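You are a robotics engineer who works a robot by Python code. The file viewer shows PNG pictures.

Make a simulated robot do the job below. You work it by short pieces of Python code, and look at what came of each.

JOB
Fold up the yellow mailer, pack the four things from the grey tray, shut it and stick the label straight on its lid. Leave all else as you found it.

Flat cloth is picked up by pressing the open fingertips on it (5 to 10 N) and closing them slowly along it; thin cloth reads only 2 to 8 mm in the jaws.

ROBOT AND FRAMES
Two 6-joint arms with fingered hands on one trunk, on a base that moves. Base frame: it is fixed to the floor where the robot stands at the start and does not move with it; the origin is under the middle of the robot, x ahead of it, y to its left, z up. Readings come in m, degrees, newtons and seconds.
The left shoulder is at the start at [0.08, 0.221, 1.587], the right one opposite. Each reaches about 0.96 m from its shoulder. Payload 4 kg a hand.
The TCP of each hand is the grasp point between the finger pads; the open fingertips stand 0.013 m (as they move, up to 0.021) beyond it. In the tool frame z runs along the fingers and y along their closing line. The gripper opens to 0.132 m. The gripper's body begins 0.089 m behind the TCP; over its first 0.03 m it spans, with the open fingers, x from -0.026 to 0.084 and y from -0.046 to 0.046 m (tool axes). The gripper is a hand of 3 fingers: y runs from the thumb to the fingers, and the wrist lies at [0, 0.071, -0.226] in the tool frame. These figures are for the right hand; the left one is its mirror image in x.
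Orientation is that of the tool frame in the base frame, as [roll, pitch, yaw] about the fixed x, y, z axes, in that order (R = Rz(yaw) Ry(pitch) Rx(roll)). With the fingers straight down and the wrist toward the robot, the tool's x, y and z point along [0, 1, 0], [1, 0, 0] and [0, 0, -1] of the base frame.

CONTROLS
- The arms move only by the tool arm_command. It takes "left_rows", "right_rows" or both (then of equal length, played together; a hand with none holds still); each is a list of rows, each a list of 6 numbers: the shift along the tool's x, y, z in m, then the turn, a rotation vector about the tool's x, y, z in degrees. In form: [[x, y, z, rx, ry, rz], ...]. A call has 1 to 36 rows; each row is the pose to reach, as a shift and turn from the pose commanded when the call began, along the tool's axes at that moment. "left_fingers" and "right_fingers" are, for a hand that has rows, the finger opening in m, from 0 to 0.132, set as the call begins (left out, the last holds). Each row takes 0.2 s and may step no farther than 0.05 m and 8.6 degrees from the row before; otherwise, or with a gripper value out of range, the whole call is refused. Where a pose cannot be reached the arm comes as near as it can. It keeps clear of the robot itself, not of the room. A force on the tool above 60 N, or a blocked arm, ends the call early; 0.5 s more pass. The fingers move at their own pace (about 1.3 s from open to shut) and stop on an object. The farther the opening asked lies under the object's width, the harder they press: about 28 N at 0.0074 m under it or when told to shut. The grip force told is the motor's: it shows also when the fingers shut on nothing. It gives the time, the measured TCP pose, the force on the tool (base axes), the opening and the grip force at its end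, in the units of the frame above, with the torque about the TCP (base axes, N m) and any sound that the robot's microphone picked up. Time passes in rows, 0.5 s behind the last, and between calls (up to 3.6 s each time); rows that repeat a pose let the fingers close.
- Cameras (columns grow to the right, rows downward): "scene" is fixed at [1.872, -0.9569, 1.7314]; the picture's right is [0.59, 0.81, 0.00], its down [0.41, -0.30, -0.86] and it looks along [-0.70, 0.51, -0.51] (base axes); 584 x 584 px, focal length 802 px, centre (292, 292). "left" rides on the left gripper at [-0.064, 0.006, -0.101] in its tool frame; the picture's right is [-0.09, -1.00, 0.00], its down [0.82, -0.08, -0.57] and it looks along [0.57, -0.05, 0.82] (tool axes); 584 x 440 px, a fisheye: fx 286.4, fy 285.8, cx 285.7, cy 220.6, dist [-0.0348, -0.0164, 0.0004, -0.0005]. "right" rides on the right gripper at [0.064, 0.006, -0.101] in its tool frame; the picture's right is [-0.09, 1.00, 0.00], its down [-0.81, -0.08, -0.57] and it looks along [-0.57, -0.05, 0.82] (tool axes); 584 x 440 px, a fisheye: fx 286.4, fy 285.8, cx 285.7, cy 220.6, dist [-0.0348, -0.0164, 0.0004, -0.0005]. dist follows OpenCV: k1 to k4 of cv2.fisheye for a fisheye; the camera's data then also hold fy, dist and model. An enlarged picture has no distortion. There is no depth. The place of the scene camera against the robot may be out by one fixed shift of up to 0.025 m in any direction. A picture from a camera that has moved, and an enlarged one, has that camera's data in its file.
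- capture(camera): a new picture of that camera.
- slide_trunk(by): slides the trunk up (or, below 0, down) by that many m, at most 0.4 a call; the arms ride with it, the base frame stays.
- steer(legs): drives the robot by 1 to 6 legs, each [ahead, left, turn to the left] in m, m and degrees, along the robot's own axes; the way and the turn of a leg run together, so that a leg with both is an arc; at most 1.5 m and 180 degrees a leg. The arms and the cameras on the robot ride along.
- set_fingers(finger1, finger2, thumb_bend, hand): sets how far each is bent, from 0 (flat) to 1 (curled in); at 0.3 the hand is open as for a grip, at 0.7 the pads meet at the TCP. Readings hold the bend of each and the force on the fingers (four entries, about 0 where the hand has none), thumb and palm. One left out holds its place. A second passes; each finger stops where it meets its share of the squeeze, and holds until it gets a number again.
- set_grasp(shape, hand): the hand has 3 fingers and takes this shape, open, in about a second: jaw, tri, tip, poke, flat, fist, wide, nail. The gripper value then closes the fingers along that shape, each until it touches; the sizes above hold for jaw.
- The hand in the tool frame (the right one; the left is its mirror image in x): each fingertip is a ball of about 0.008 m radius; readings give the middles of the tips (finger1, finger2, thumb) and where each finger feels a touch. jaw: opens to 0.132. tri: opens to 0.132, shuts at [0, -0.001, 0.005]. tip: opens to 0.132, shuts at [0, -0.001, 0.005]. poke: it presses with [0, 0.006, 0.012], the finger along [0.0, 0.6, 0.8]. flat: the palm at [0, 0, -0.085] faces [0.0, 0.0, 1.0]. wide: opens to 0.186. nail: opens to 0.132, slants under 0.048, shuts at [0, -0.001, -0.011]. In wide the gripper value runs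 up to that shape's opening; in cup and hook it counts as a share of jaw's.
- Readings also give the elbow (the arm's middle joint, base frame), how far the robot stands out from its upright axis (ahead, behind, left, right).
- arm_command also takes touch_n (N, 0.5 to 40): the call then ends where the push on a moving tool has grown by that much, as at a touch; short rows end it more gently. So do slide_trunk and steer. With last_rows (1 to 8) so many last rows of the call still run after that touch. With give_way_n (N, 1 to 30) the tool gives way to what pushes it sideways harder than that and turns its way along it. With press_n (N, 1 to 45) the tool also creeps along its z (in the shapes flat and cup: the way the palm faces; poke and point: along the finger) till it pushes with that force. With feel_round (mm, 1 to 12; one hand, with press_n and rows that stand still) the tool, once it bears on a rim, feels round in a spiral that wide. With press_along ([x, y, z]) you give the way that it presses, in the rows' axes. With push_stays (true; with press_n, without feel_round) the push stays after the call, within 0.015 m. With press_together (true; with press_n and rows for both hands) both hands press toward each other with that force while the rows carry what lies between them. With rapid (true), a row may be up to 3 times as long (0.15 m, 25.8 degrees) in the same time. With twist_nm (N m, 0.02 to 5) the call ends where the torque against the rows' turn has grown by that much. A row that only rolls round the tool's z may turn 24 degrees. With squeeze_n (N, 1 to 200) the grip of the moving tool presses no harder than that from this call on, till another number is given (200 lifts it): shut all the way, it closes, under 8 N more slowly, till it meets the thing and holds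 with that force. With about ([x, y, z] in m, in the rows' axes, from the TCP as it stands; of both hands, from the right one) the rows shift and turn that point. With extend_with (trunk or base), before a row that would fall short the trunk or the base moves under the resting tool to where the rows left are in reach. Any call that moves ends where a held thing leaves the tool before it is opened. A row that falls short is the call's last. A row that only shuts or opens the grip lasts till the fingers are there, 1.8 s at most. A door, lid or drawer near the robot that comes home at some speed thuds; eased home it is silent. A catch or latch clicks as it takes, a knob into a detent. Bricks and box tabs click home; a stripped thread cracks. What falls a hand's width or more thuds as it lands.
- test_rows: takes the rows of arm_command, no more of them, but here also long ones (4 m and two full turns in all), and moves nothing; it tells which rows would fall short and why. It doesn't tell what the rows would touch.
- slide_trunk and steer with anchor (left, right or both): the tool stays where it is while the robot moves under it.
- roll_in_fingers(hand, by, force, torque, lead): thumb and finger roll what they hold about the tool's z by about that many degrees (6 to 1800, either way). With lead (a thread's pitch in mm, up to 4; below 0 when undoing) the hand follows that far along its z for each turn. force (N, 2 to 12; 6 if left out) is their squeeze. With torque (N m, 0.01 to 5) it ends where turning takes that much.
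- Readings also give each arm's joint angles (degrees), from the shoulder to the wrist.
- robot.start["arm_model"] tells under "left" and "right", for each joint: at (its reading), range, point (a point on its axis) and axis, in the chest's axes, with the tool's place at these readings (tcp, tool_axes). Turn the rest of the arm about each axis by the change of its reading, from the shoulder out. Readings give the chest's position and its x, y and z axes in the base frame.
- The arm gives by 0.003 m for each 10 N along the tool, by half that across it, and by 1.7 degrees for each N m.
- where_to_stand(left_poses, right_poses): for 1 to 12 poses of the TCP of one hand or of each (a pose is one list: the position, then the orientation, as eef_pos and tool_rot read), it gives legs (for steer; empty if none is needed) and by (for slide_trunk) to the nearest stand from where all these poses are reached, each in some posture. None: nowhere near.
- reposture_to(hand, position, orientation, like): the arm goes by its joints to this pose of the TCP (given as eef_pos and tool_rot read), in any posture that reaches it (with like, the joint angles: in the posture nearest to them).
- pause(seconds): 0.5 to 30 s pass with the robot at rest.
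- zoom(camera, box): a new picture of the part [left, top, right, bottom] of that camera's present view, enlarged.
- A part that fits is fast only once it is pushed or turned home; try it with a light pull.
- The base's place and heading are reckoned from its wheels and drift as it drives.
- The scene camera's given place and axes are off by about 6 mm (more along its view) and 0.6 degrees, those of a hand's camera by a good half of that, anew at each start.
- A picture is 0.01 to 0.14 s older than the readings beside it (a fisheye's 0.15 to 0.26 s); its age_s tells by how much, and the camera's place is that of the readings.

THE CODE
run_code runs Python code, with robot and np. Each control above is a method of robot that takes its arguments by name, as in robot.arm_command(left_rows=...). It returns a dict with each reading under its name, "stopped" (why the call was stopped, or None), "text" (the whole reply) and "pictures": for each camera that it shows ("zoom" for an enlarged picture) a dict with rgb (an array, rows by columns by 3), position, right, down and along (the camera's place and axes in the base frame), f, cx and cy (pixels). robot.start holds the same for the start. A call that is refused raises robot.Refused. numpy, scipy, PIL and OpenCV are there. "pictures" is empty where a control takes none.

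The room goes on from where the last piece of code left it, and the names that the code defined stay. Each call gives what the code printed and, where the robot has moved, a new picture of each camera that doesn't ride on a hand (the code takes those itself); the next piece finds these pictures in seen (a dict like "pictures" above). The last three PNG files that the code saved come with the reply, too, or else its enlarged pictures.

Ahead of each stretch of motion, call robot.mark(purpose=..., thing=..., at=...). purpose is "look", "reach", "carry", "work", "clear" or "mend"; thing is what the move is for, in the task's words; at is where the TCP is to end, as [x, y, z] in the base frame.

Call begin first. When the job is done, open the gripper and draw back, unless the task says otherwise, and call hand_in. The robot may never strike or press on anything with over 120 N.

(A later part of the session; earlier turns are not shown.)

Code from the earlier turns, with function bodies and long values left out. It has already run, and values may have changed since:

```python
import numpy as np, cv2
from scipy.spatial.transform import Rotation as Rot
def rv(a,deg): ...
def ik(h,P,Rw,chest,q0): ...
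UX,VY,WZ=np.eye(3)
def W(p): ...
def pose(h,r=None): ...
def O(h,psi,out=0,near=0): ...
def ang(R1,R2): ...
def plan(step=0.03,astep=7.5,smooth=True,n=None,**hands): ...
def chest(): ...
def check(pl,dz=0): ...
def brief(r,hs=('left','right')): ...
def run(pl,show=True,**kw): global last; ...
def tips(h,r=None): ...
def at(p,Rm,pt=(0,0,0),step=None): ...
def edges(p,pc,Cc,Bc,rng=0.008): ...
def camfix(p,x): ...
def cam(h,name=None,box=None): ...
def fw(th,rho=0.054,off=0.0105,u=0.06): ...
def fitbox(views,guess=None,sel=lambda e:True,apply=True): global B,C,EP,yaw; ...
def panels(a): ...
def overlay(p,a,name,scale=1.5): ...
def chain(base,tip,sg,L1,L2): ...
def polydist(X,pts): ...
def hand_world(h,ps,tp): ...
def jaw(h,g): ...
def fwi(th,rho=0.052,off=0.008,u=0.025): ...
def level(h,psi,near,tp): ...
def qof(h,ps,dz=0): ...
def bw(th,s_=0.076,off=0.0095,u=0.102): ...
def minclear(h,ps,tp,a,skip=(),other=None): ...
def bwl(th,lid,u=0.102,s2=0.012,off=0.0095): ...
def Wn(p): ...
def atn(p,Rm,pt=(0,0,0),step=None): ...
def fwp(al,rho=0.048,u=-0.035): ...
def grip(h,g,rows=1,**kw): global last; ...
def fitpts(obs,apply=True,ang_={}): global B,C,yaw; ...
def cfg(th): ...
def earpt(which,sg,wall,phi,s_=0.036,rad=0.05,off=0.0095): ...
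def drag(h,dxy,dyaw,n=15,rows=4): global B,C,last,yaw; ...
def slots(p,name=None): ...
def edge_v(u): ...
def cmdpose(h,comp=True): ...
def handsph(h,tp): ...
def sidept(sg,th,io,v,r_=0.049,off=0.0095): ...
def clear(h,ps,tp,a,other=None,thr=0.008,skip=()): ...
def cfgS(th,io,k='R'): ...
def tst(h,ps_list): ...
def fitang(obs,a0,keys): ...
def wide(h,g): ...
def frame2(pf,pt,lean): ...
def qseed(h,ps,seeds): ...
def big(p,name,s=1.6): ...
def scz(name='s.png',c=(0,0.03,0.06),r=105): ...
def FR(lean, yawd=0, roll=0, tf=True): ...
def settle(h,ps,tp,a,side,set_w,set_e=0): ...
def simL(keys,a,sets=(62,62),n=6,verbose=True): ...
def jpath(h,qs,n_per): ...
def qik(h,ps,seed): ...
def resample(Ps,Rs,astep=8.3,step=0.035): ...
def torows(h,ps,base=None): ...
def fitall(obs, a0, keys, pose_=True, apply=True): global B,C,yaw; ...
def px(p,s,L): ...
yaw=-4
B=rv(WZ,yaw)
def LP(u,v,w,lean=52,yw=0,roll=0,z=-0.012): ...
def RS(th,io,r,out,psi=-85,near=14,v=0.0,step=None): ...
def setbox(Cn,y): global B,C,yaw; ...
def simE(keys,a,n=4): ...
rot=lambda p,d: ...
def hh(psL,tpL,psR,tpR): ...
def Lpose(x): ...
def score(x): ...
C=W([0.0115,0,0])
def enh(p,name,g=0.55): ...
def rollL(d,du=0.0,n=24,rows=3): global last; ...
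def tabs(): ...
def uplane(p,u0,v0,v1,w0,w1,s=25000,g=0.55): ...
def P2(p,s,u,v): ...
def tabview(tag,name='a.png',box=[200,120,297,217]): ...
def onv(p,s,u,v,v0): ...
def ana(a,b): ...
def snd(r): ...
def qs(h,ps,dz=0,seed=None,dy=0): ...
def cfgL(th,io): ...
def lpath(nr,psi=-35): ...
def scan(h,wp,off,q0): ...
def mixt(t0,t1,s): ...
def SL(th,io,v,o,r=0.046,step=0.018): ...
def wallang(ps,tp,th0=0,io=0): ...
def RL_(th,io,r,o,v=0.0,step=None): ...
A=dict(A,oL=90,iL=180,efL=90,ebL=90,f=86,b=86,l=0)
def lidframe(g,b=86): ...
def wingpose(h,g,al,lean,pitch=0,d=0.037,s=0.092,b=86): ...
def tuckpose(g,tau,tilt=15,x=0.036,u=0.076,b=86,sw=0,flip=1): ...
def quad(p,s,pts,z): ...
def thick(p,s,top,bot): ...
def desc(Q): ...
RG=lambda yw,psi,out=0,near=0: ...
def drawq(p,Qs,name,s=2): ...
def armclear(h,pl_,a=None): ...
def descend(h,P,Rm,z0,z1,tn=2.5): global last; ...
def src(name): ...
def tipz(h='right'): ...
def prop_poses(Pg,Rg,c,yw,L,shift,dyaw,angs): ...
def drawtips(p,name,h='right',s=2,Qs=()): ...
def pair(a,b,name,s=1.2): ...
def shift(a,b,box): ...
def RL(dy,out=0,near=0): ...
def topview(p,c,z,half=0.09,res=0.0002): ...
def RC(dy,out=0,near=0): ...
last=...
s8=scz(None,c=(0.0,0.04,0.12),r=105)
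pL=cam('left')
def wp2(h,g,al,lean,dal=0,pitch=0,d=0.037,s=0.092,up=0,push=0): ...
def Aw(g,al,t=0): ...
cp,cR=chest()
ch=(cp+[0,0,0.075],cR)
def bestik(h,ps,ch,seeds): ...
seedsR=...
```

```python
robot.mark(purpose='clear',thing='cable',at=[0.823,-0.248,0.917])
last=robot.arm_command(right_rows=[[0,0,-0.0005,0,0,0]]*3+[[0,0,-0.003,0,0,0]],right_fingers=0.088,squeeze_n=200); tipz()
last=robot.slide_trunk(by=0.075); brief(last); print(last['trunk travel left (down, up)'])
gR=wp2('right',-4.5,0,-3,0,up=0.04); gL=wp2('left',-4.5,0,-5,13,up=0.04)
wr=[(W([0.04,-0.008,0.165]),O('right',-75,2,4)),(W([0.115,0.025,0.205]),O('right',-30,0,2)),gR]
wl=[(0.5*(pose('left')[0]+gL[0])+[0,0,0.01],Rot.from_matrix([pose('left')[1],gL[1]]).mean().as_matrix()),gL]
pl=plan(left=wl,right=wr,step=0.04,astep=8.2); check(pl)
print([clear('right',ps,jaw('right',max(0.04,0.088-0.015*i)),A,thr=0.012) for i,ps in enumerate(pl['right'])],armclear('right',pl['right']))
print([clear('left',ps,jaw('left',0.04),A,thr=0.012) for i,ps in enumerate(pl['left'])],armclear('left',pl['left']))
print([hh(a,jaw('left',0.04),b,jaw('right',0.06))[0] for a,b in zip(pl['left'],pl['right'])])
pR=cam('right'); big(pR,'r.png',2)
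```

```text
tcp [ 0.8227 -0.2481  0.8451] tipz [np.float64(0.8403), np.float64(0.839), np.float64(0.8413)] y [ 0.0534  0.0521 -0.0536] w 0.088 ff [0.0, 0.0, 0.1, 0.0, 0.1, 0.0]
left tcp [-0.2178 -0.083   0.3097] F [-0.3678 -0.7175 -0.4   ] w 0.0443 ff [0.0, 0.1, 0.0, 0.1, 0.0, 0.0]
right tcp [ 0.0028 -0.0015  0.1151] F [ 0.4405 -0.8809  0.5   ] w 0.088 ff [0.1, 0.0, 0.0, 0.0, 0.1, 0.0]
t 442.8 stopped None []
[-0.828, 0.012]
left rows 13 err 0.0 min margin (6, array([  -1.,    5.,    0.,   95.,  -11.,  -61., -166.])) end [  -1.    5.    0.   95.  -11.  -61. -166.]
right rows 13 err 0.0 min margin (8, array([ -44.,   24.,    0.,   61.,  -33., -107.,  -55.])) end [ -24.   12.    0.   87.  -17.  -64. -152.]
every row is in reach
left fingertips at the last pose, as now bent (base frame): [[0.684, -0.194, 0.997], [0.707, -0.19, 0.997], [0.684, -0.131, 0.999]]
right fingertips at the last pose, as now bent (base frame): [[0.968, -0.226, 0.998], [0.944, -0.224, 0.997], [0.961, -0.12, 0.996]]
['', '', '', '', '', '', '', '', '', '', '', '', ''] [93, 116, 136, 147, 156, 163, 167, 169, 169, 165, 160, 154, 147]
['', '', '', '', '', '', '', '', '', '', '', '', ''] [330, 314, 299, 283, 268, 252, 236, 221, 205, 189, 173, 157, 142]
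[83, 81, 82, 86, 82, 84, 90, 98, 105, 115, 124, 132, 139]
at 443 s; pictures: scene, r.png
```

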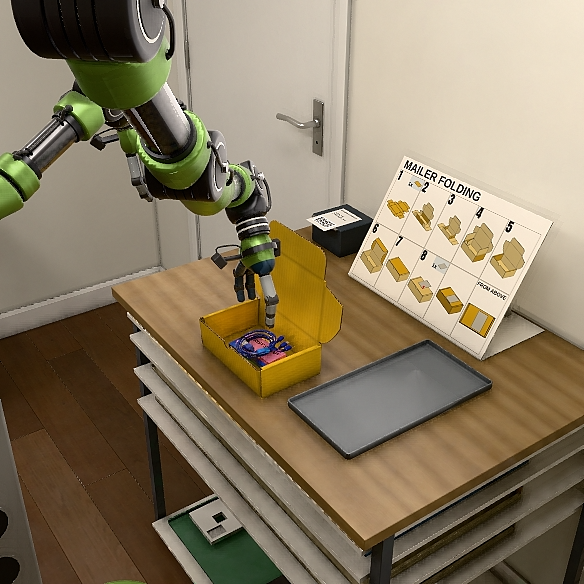

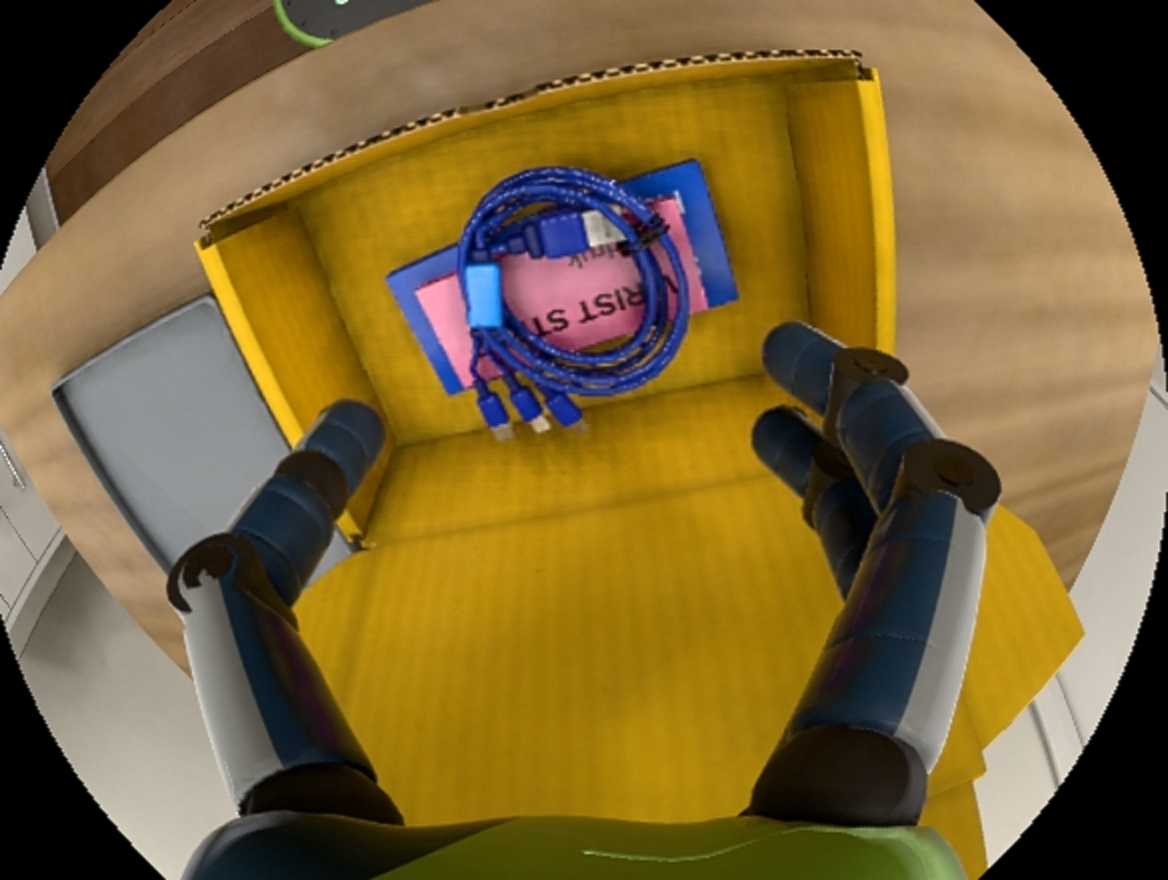

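```python
robot.mark(purpose='reach',thing="side flaps of the mailer's lid",at=[float(x) for x in gR[0]])
run(pl,left_fingers=0.034,right_fingers=0.034)
pR=cam('right'); pL=cam('left'); overlay(pR,A,'r.png',2); overlay(pL,A,'l.png',2)
s8=scz(None,c=(0.0,0.04,0.12),r=105); overlay(s8,A,'s.png',1.7)
```

```text
left tcp [-0.132   0.0796  0.1997] F [-0.2906 -0.2134 -0.1   ] w 0.0336 ff [0.1, 0.0, 0.1, 0.0, 0.1, 0.0]
right tcp [0.1366 0.0804 0.197 ] F [-0.2542 -1.0126  0.8   ] w 0.0345 ff [0.0, 0.1, 0.0, 0.0, 0.0, 0.0]
t 446.7 stopped None ["left joints allow a turn about the tool's z of: [0.0, -100.0]", "right joints allow a turn about the tool's z of: [100.0, -10.0]"]
at 447 s; pictures: scene, r.png, l.png, s.png
```

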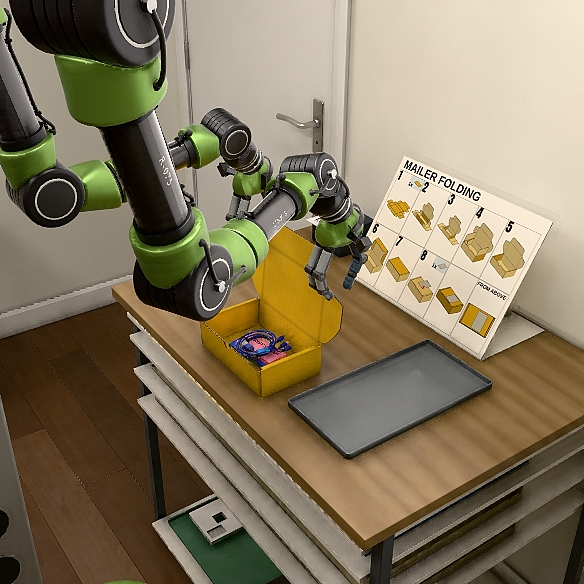

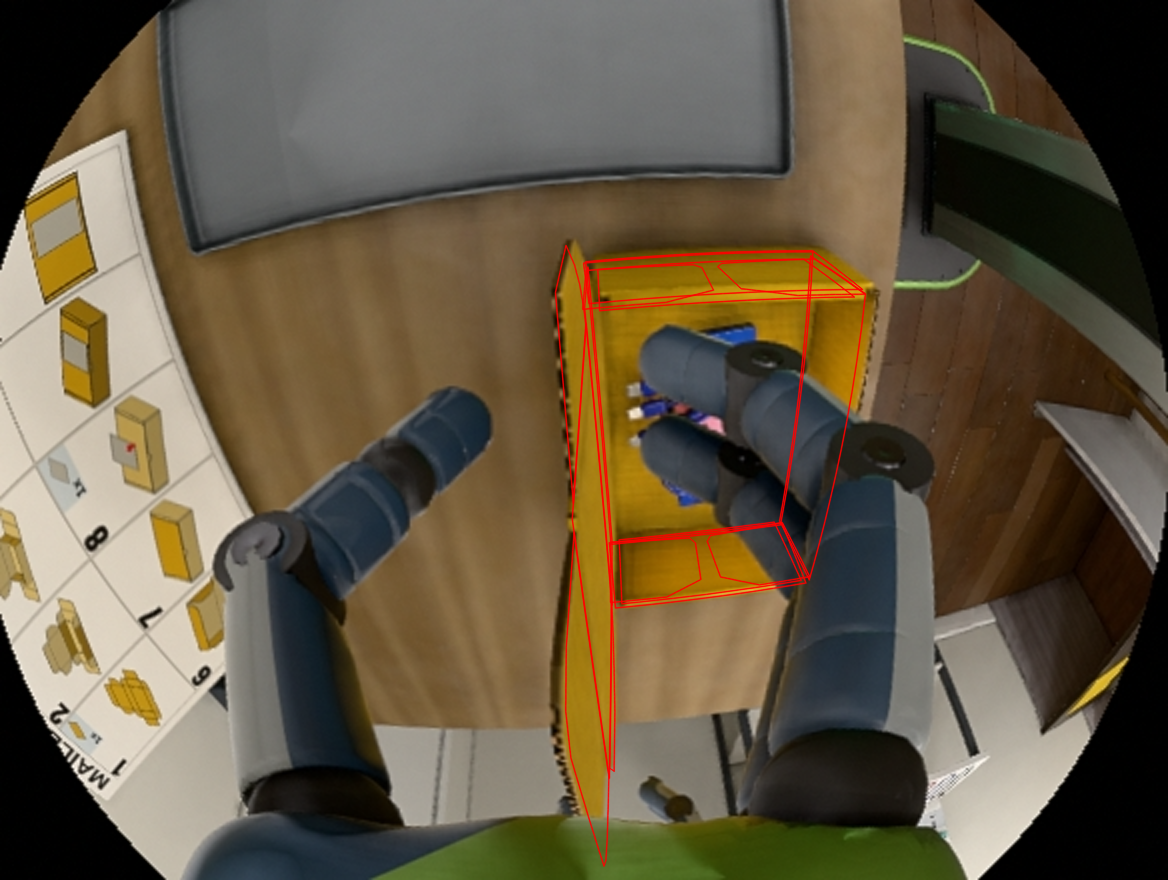

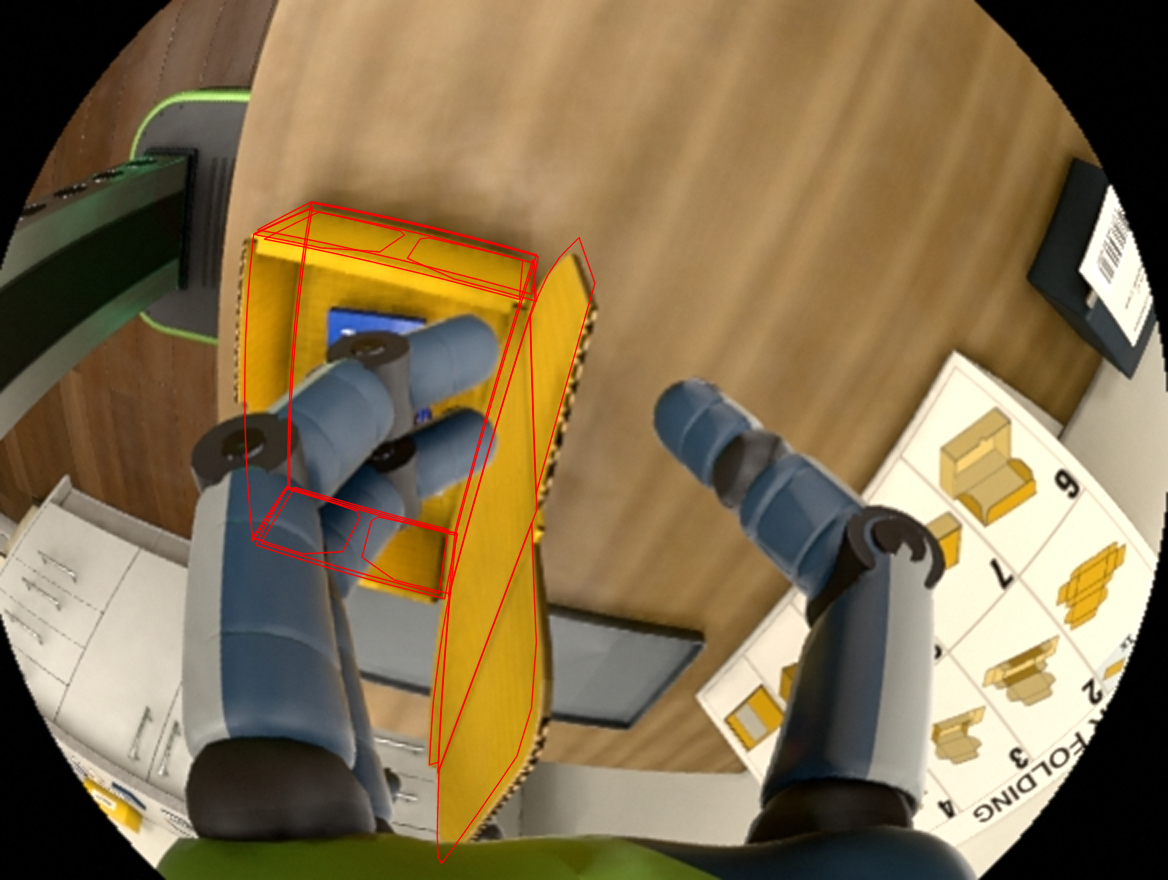

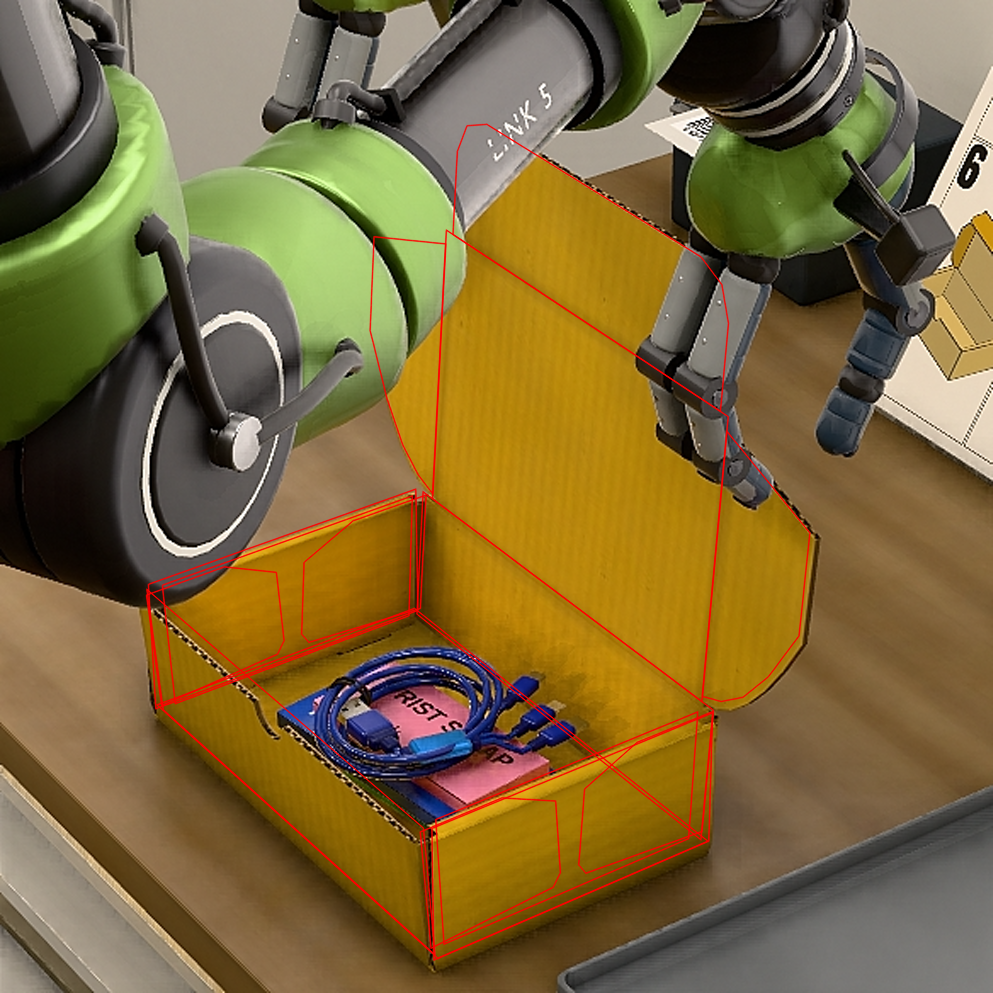

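```python
setbox(C+np.array([0.002,0,0]),yaw)
DD=0.035
gR0=wp2('right',-4.5,0,-3,0,d=DD); gL0=wp2('left',-4.5,0,-5,13,d=DD)
pl=plan(left=[gL0],right=[gR0],step=0.012)
run(pl,left_fingers=0.018,right_fingers=0.018)
last=robot.arm_command(left_rows=[[0]*6],right_rows=[[0]*6],left_fingers=0.0,right_fingers=0.0,squeeze_n=22); brief(last); tipz('left'); tipz('right'); print(tips('left'),tips('right'))
pR=cam('right'); pL=cam('left'); overlay(pR,A,'r.png',2); overlay(pL,A,'l.png',2)
```

```text
left tcp [-0.1337  0.0793  0.1566] F [-0.4178  0.3814 -0.3   ] w 0.0178 ff [0.0, 0.0, 0.1, 0.1, 0.0, 0.1]
right tcp [0.1331 0.0779 0.1578] F [-0.0908 -0.2043  0.1   ] w 0.0187 ff [0.0, 0.0, 0.0, 0.1, 0.0, 0.0]
t 448.1 stopped None ["left joints allow a turn about the tool's z of: [0.0, -120.0]", "right joints allow a turn about the tool's z of: [150.0, -10.0]"]
left tcp [-0.1337  0.079   0.1569] F [ 0.1135 -0.2951 -0.7   ] w 0.0012 ff [8.6, 10.7, 0.0, 0.1, 18.9, 0.0]
right tcp [0.1332 0.0775 0.1578] F [-0.7129  0.2679 -0.6   ] w 0.0011 ff [9.5, 10.4, 0.0, 0.0, 19.9, 0.0]
t 449.9 stopped None ["left joints allow a turn about the tool's z of: [0.0, -120.0]", "right joints allow a turn about the tool's z of: [150.0, -10.0]"]
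tcp [ 0.6913 -0.1614  0.9606] tipz [np.float64(0.9566), np.float64(0.9553), np.float64(0.9575)] y [ 0.005   0.0084 -0.0083] w 0.0012 ff [8.6, 10.7, 0.0, 0.1, 18.9, 0.0]
touch rel (mm) [array([-0.1, -5.7, -0.6]), array([ 0.4, -4.8,  1.2]), array([-0.1,  6.2,  0.3])]
tcp [ 0.9578 -0.175   0.9615] tipz [np.float64(0.957), np.float64(0.9564), np.float64(0.9586)] y [ 0.0072  0.0062 -0.0079] w 0.0011 ff [9.5, 10.4, 0.0, 0.0, 19.9, 0.0]
touch rel (mm) [array([ 0.5, -5.7, -0.5]), array([ 0.9, -5.6, -0.6]), array([-0.9,  5.8,  0.4])]
[[-0.1442  0.0715  0.1529]
 [-0.1205  0.0734  0.1515]
 [-0.1357  0.0871  0.1538]] [[0.1451 0.0702 0.1532]
 [0.1215 0.0712 0.1526]
 [0.1335 0.0853 0.1549]]
at 450 s; pictures: scene, r.png, l.png
```

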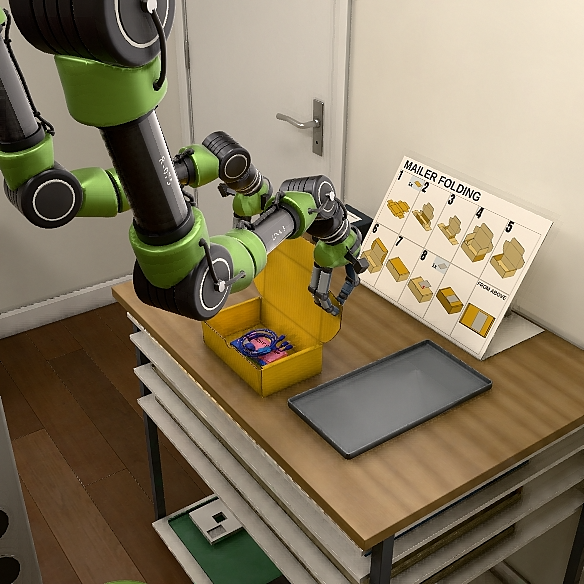

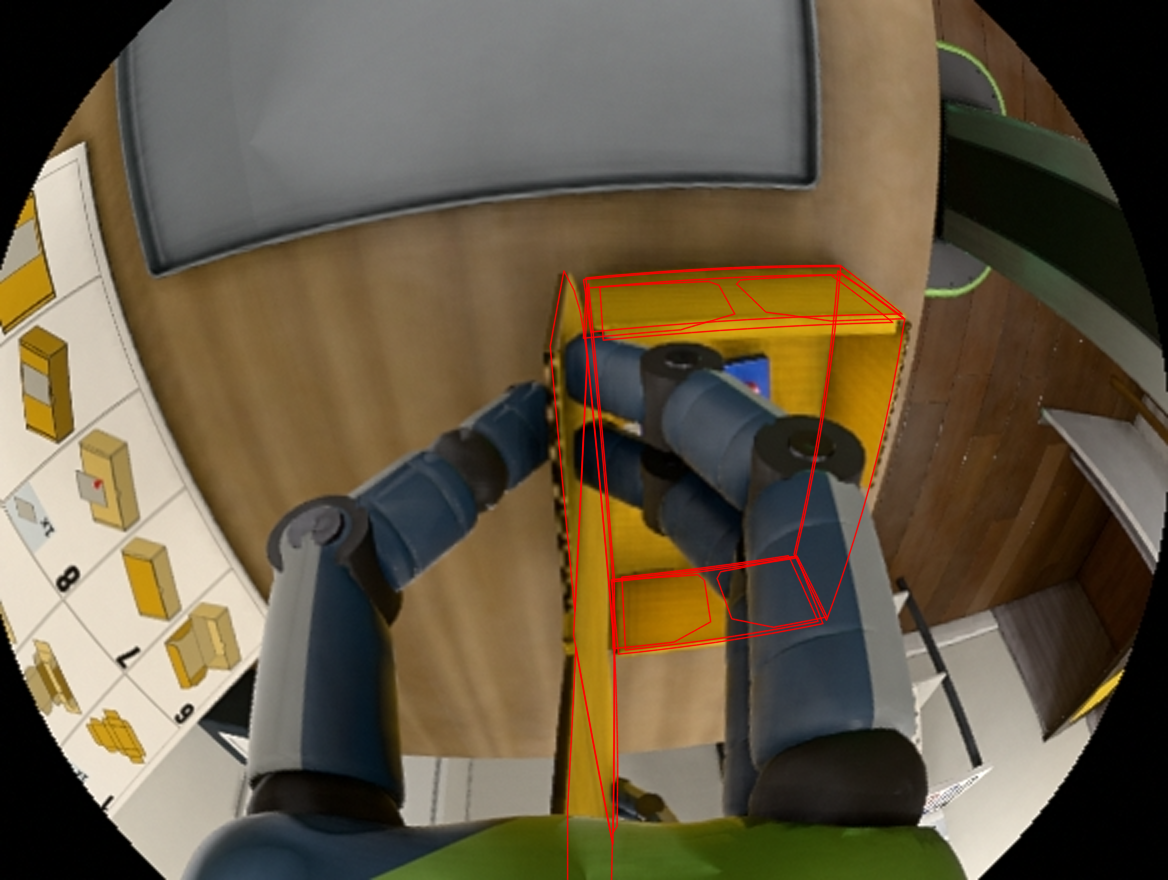

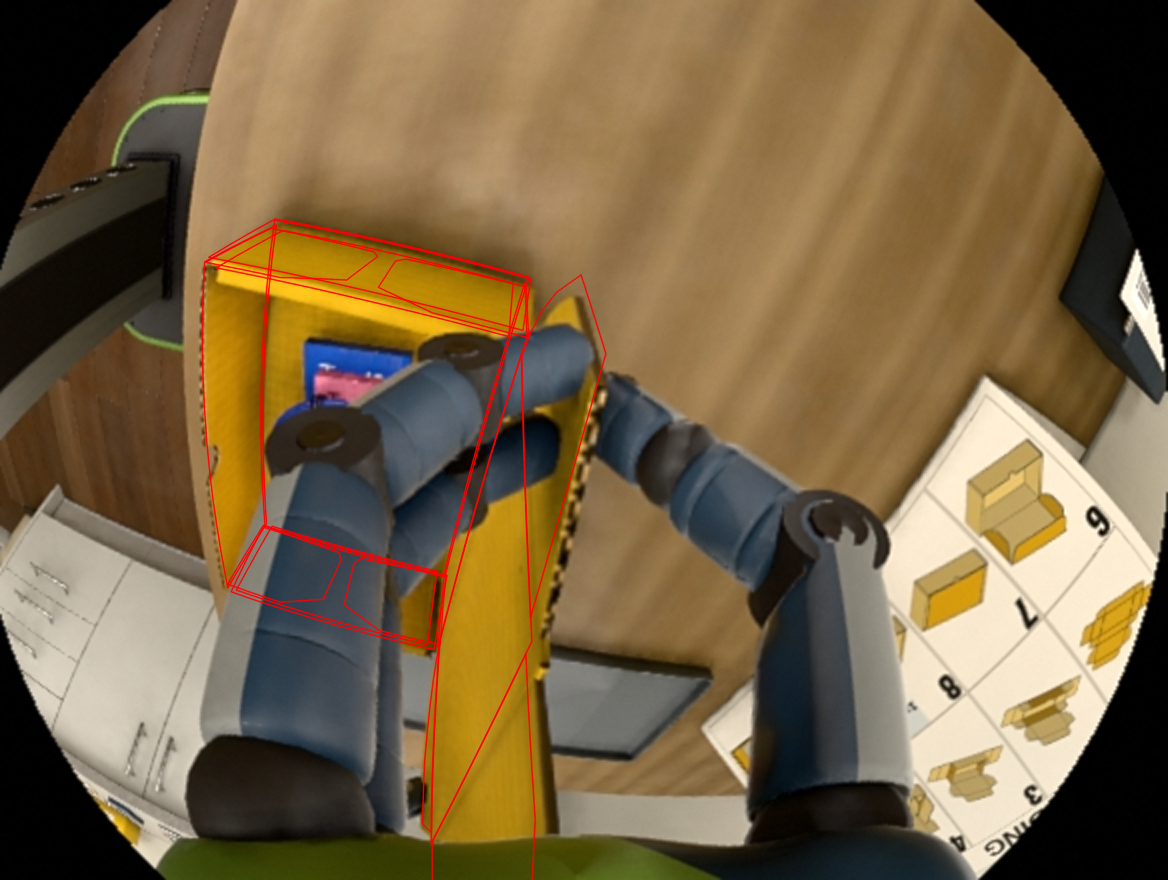

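```python
def wpL(g,al,lean,dal,push=0,up=0):
    P_,R_=wp2('left',g,al,lean,dal,d=DD+0.002,push=push,up=up); return (P_+B@np.array([0.002,0,0]),R_)
def wpR(g,al,lean,dal,push=0,up=0): return wp2('right',g,al,lean,dal,d=DD,push=push,up=up)
als=np.array([4,11,19,27,35,43,51,59,67,75,82,88,93,95.]); 
PLs=[];PRs=[];AA=[]
for al in als:
    f=al/95; g=-4.5+3*f
    PLs.append(wpL(g,al,-5+21*f,13-6*f,push=0.0005)); PRs.append(wpR(g,al,-3+19*f,min(6,al*0.3)-1*f,push=0.0005)); AA.append(Aw(g,al))
pl={'left':PLs,'right':PRs}; check(pl)
print([round(ang(a[1],b[1]),1) for a,b in zip([pose('right')]+PRs,PRs)],[round(ang(a[1],b[1]),1) for a,b in zip([pose('left')]+PLs,PLs)])
for i in (0,5,10,13): print(als[i],clear('left',PLs[i],jaw('left',0.0),AA[i],thr=0.01),'|',clear('right',PRs[i],jaw('right',0.0),AA[i],thr=0.01),hh(PLs[i],jaw('left',0),PRs[i],jaw('right',0)))
```

```text
left rows 14 err 0.0 min margin (13, array([  -2.,    5.,    0.,   88.,  -15.,  -56., -159.])) end [  -4.   11.    0.   83.  -24. -101.  -78.]
right rows 14 err 0.0 min margin (9, array([ -27.,   20.,    0.,   71.,  -19., -106.,  -55.])) end [ -27.   20.    0.   71.  -19. -106.  -55.]
every row is in reach
left fingertips at the last pose, as now bent (base frame): [[0.737, -0.216, 0.96], [0.737, -0.192, 0.96], [0.722, -0.207, 0.957]]
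right fingertips at the last pose, as now bent (base frame): [[0.908, -0.221, 0.962], [0.914, -0.198, 0.96], [0.925, -0.212, 0.958]]
[np.float64(5.1), np.float64(9.1), np.float64(10.4), np.float64(8.3), np.float64(8.0), np.float64(8.0), np.float64(8.0), np.float64(8.1), np.float64(8.1), np.float64(8.1), np.float64(7.1), np.float64(6.1), np.float64(5.1), np.float64(2.0)] [np.float64(4.0), np.float64(6.7), np.float64(7.7), np.float64(7.7), np.float64(7.7), np.float64(7.7), np.float64(7.7), np.float64(7.7), np.float64(7.7), np.float64(7.7), np.float64(6.7), np.float64(5.8), np.float64(4.8), np.float64(1.9)]
4.0 f2T/wL:-4 f1T/wL:1 thT/wL:1 f2d/wL:2 thd/wL:6 f1d/wL:8 | f2T/wR:-2 f1T/wR:-1 thT/wR:1 f2d/wR:5 f1d/wR:5 thd/wR:7 (124, 'wrist', 'wrist')
43.0 f2T/wL:-2 thT/wL:0 f1T/wL:2 f2d/wL:3 thd/wL:7 f1d/wL:8 | f2T/wR:-3 f1T/wR:0 thT/wR:1 f2d/wR:3 f1d/wR:5 thd/wR:8 (58, 'wrist', 'wrist')
82.0 f2T/wL:-1 thT/wL:-1 f1T/wL:2 f2d/wL:3 thd/wL:7 f1d/wL:7 | f2T/wR:-3 f1T/wR:0 thT/wR:1 f2d/wR:2 f1d/wR:4 thd/wR:9 (61, 'wrist', 'wrist')
95.0 f2T/wL:-1 thT/wL:-1 f1T/wL:2 f2d/wL:3 f1d/wL:6 thd/wL:7 f2p/t:8 | f2T/wR:-3 f1T/wR:-1 thT/wR:1 f2d/wR:2 f1d/wR:4 f2p/t:6 f2p/l:8 (68, 'wrist', 'wrist')
at 450 s; pictures: scene
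```

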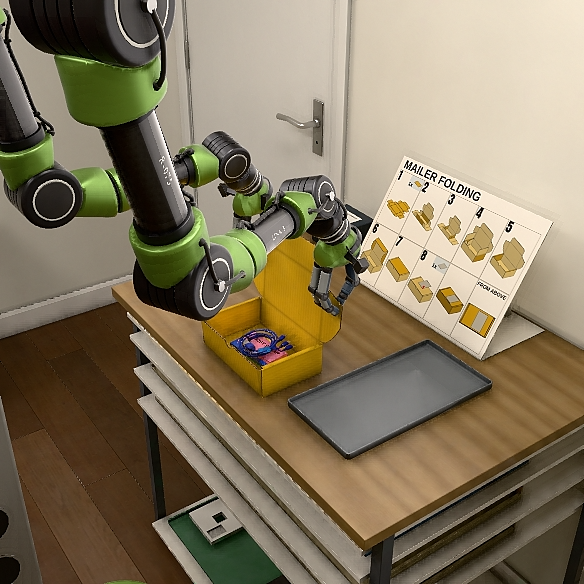

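```python
als=np.array([3,8.5,14.5,21,28.5,36.5,44.5,52.5,60.5,68.5,76,83,89,93,95.])
PLs=[];PRs=[];AA=[]
for al in als:
    f=al/95; g=-4.5+3*f
    PLs.append(wpL(g,al,-5+21*f,13-6*f,push=0.0005)); PRs.append(wpR(g,al,-3+19*f,min(6,al*0.25)-1*f,push=0.0005))
print(max(round(ang(a[1],b[1]),1) for a,b in zip([pose('right')]+PRs,PRs)))
robot.mark(purpose='work',thing="fold in the side flaps of the mailer's lid",at=[float(x) for x in PRs[-1][0]])
run({'left':PLs,'right':PRs}); tipz('left'); tipz('right'); print(tips('left'),tips('right'),last['left_ft_torque'],last['right_ft_torque'])
A1=Aw(-1.5,95)
pR=cam('right'); pL=cam('left'); overlay(pR,A1,'r.png',2); overlay(pL,A1,'l.png',2)
s8=scz(None,c=(0.0,0.04,0.12),r=105); overlay(s8,A1,'s.png',1.7)
```

```text
8.3
left tcp [-0.0944  0.0364  0.1586] F [-1.0535  1.1533 -0.1   ] w 0.0022 ff [9.8, 10.6, 0.1, 0.0, 21.5, 0.0]
right tcp [0.0954 0.0404 0.1585] F [ 0.9853  0.3451 -1.    ] w 0.0011 ff [9.5, 11.5, 0.0, 0.1, 21.8, 0.0]
t 453.3 stopped None ["left joints allow a turn about the tool's z of: [90.0, -20.0]", "right joints allow a turn about the tool's z of: [20.0, -110.0]"]
tcp [ 0.7286 -0.2057  0.9623] tipz [np.float64(0.9605), np.float64(0.9594), np.float64(0.959)] y [ 0.0063  0.0084 -0.0071] w 0.0022 ff [9.8, 10.6, 0.1, 0.0, 21.5, 0.0]
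touch rel (mm) [array([ 0.9, -4.4, -0.8]), array([ 0.3, -4.4, -0.8]), array([-0.7,  6.5,  2.5])]
tcp [ 0.9184 -0.2103  0.9622] tipz [np.float64(0.9612), np.float64(0.9583), np.float64(0.9575)] y [ 0.0062  0.0069 -0.0072] w 0.0011 ff [9.5, 11.5, 0.0, 0.1, 21.8, 0.0]
touch rel (mm) [array([ 0.6, -4.9,  0.3]), array([-0.4, -4.1, -1.1]), array([0.8, 5.5, 1.7])]
[[-0.0849  0.0262  0.1568]
 [-0.0876  0.0498  0.1556]
 [-0.1006  0.0347  0.1552]] [[0.0869 0.0306 0.1575]
 [0.0893 0.0533 0.1546]
 [0.1015 0.0394 0.1538]] [-0.08, 0.04, -0.08] [0.01, -0.03, 0.04]
at 453 s; pictures: scene, r.png, l.png, s.png
```

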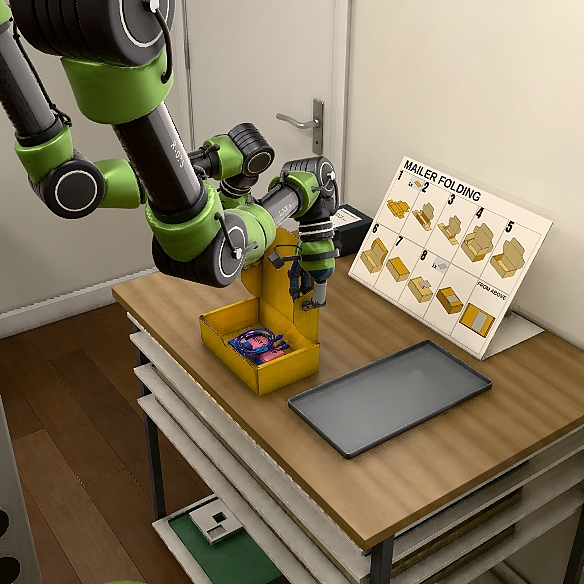

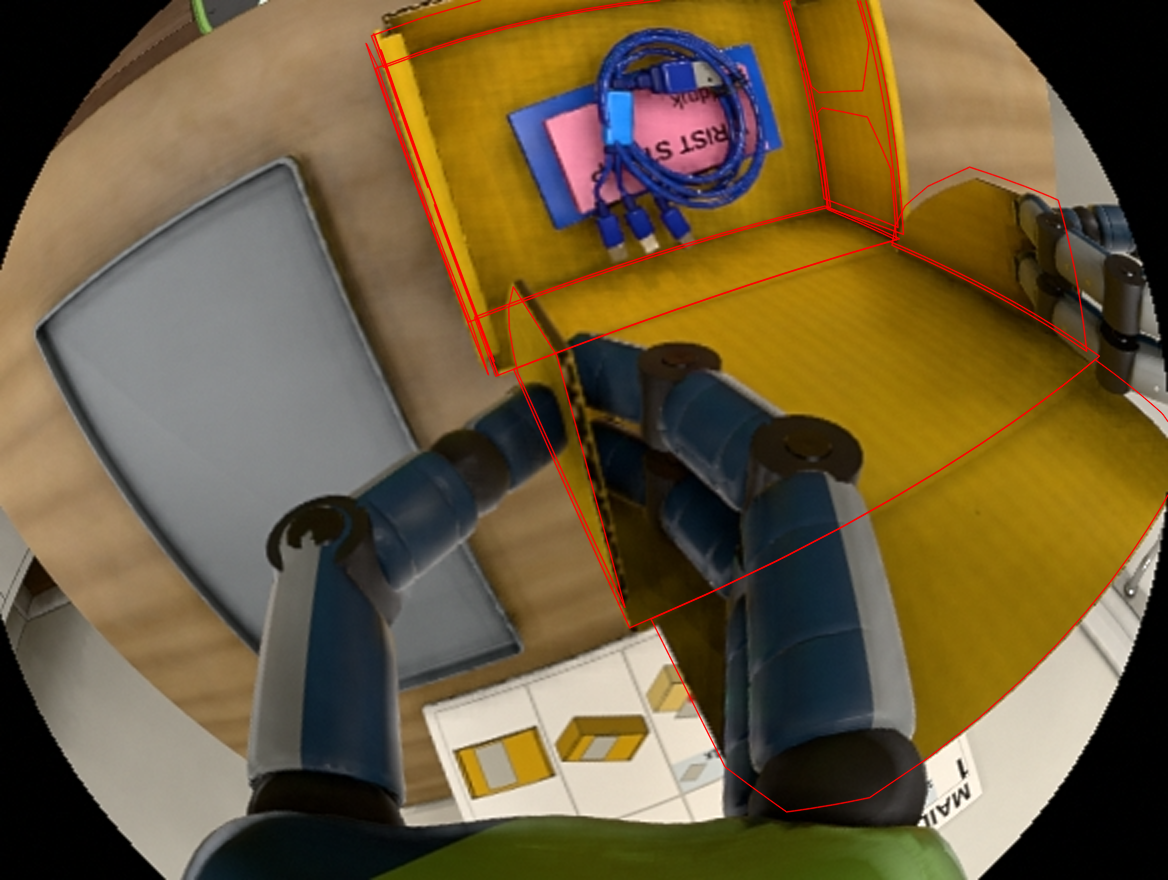

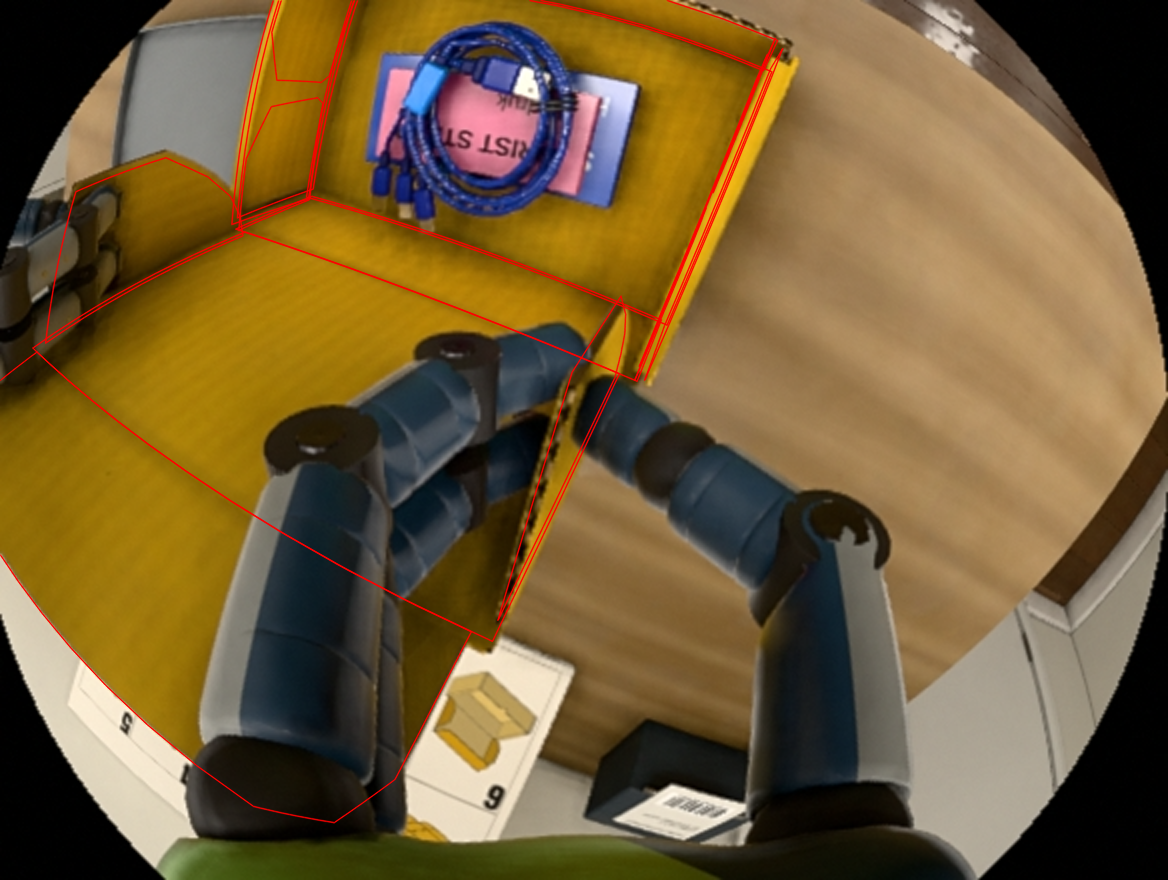

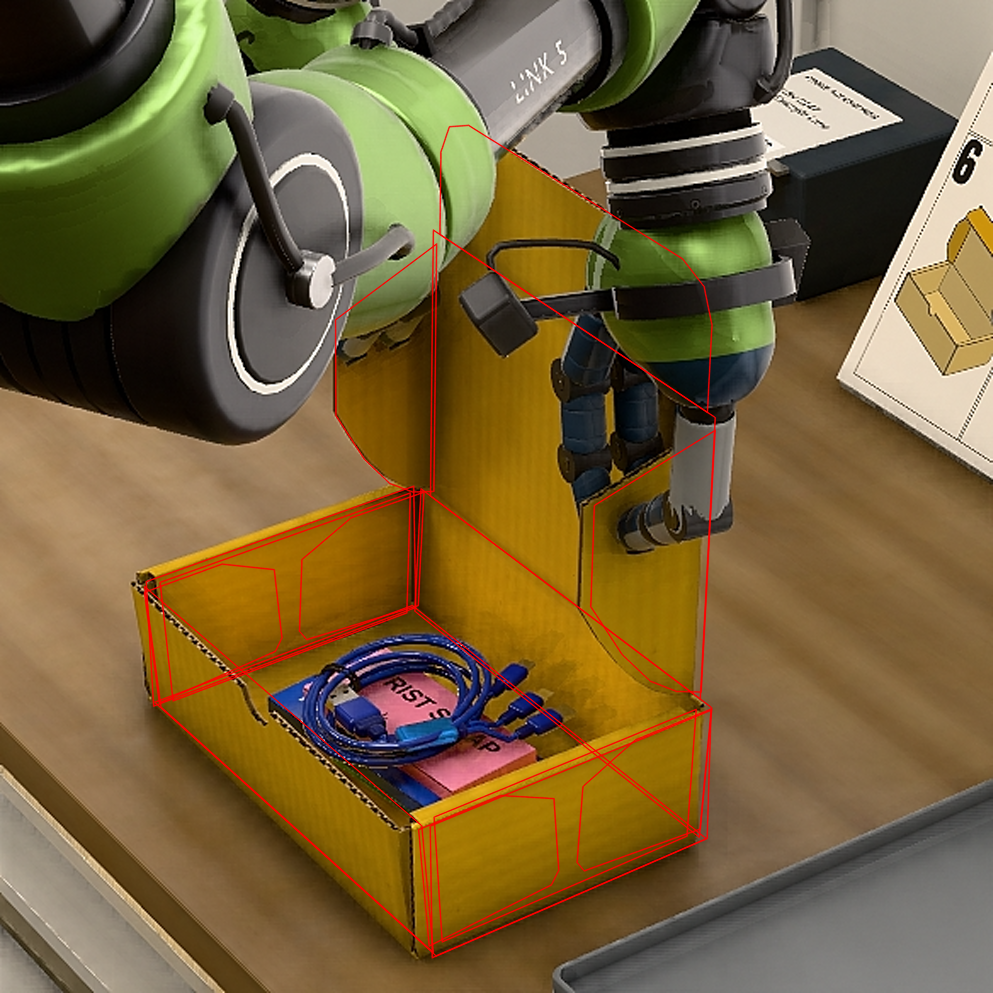

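```python
zR=cam('right',None,[170,0,330,200]); big(zR,'r.png',1.6)
zL=cam('left',None,[270,10,430,210]); big(zL,'l.png',1.6)
obs=px(pR,2,[(520,281,'wR',4),(570,343,'wR',5),(633,626,'wR',6),(977,179,'wL',4),(828,208,None,(-0.102,0.0663,0)),(401,35,None,(0.102,-0.064,0.064))])
obs+=px(pL,2,[(617,302,'wL',4),(165,151,'wR',4),(310,197,None,(0.102,0.0663,0)),(778,57,None,(-0.102,-0.064,0.064))])
A2=fitall(obs,A1,['l','wR','wL'],apply=False)
```

```text
shift [-0.004 -0.001  0.   ] turn -1.08 C [ 0.8172 -0.2472  0.8037] yaw -3.69 {'l': np.float64(1.5), 'wR': np.float64(94.0), 'wL': np.float64(98.7)} [  0.5  -1.6  -0.5   2.3   0.6 -12.6  -2.9  -3.3  -1.7  -0.2  -1.5  -0.3  -0.    1.2   1.2   1.6   4.5  -1.7  -1.5   1.2]
at 453 s; pictures: r.png, l.png
```

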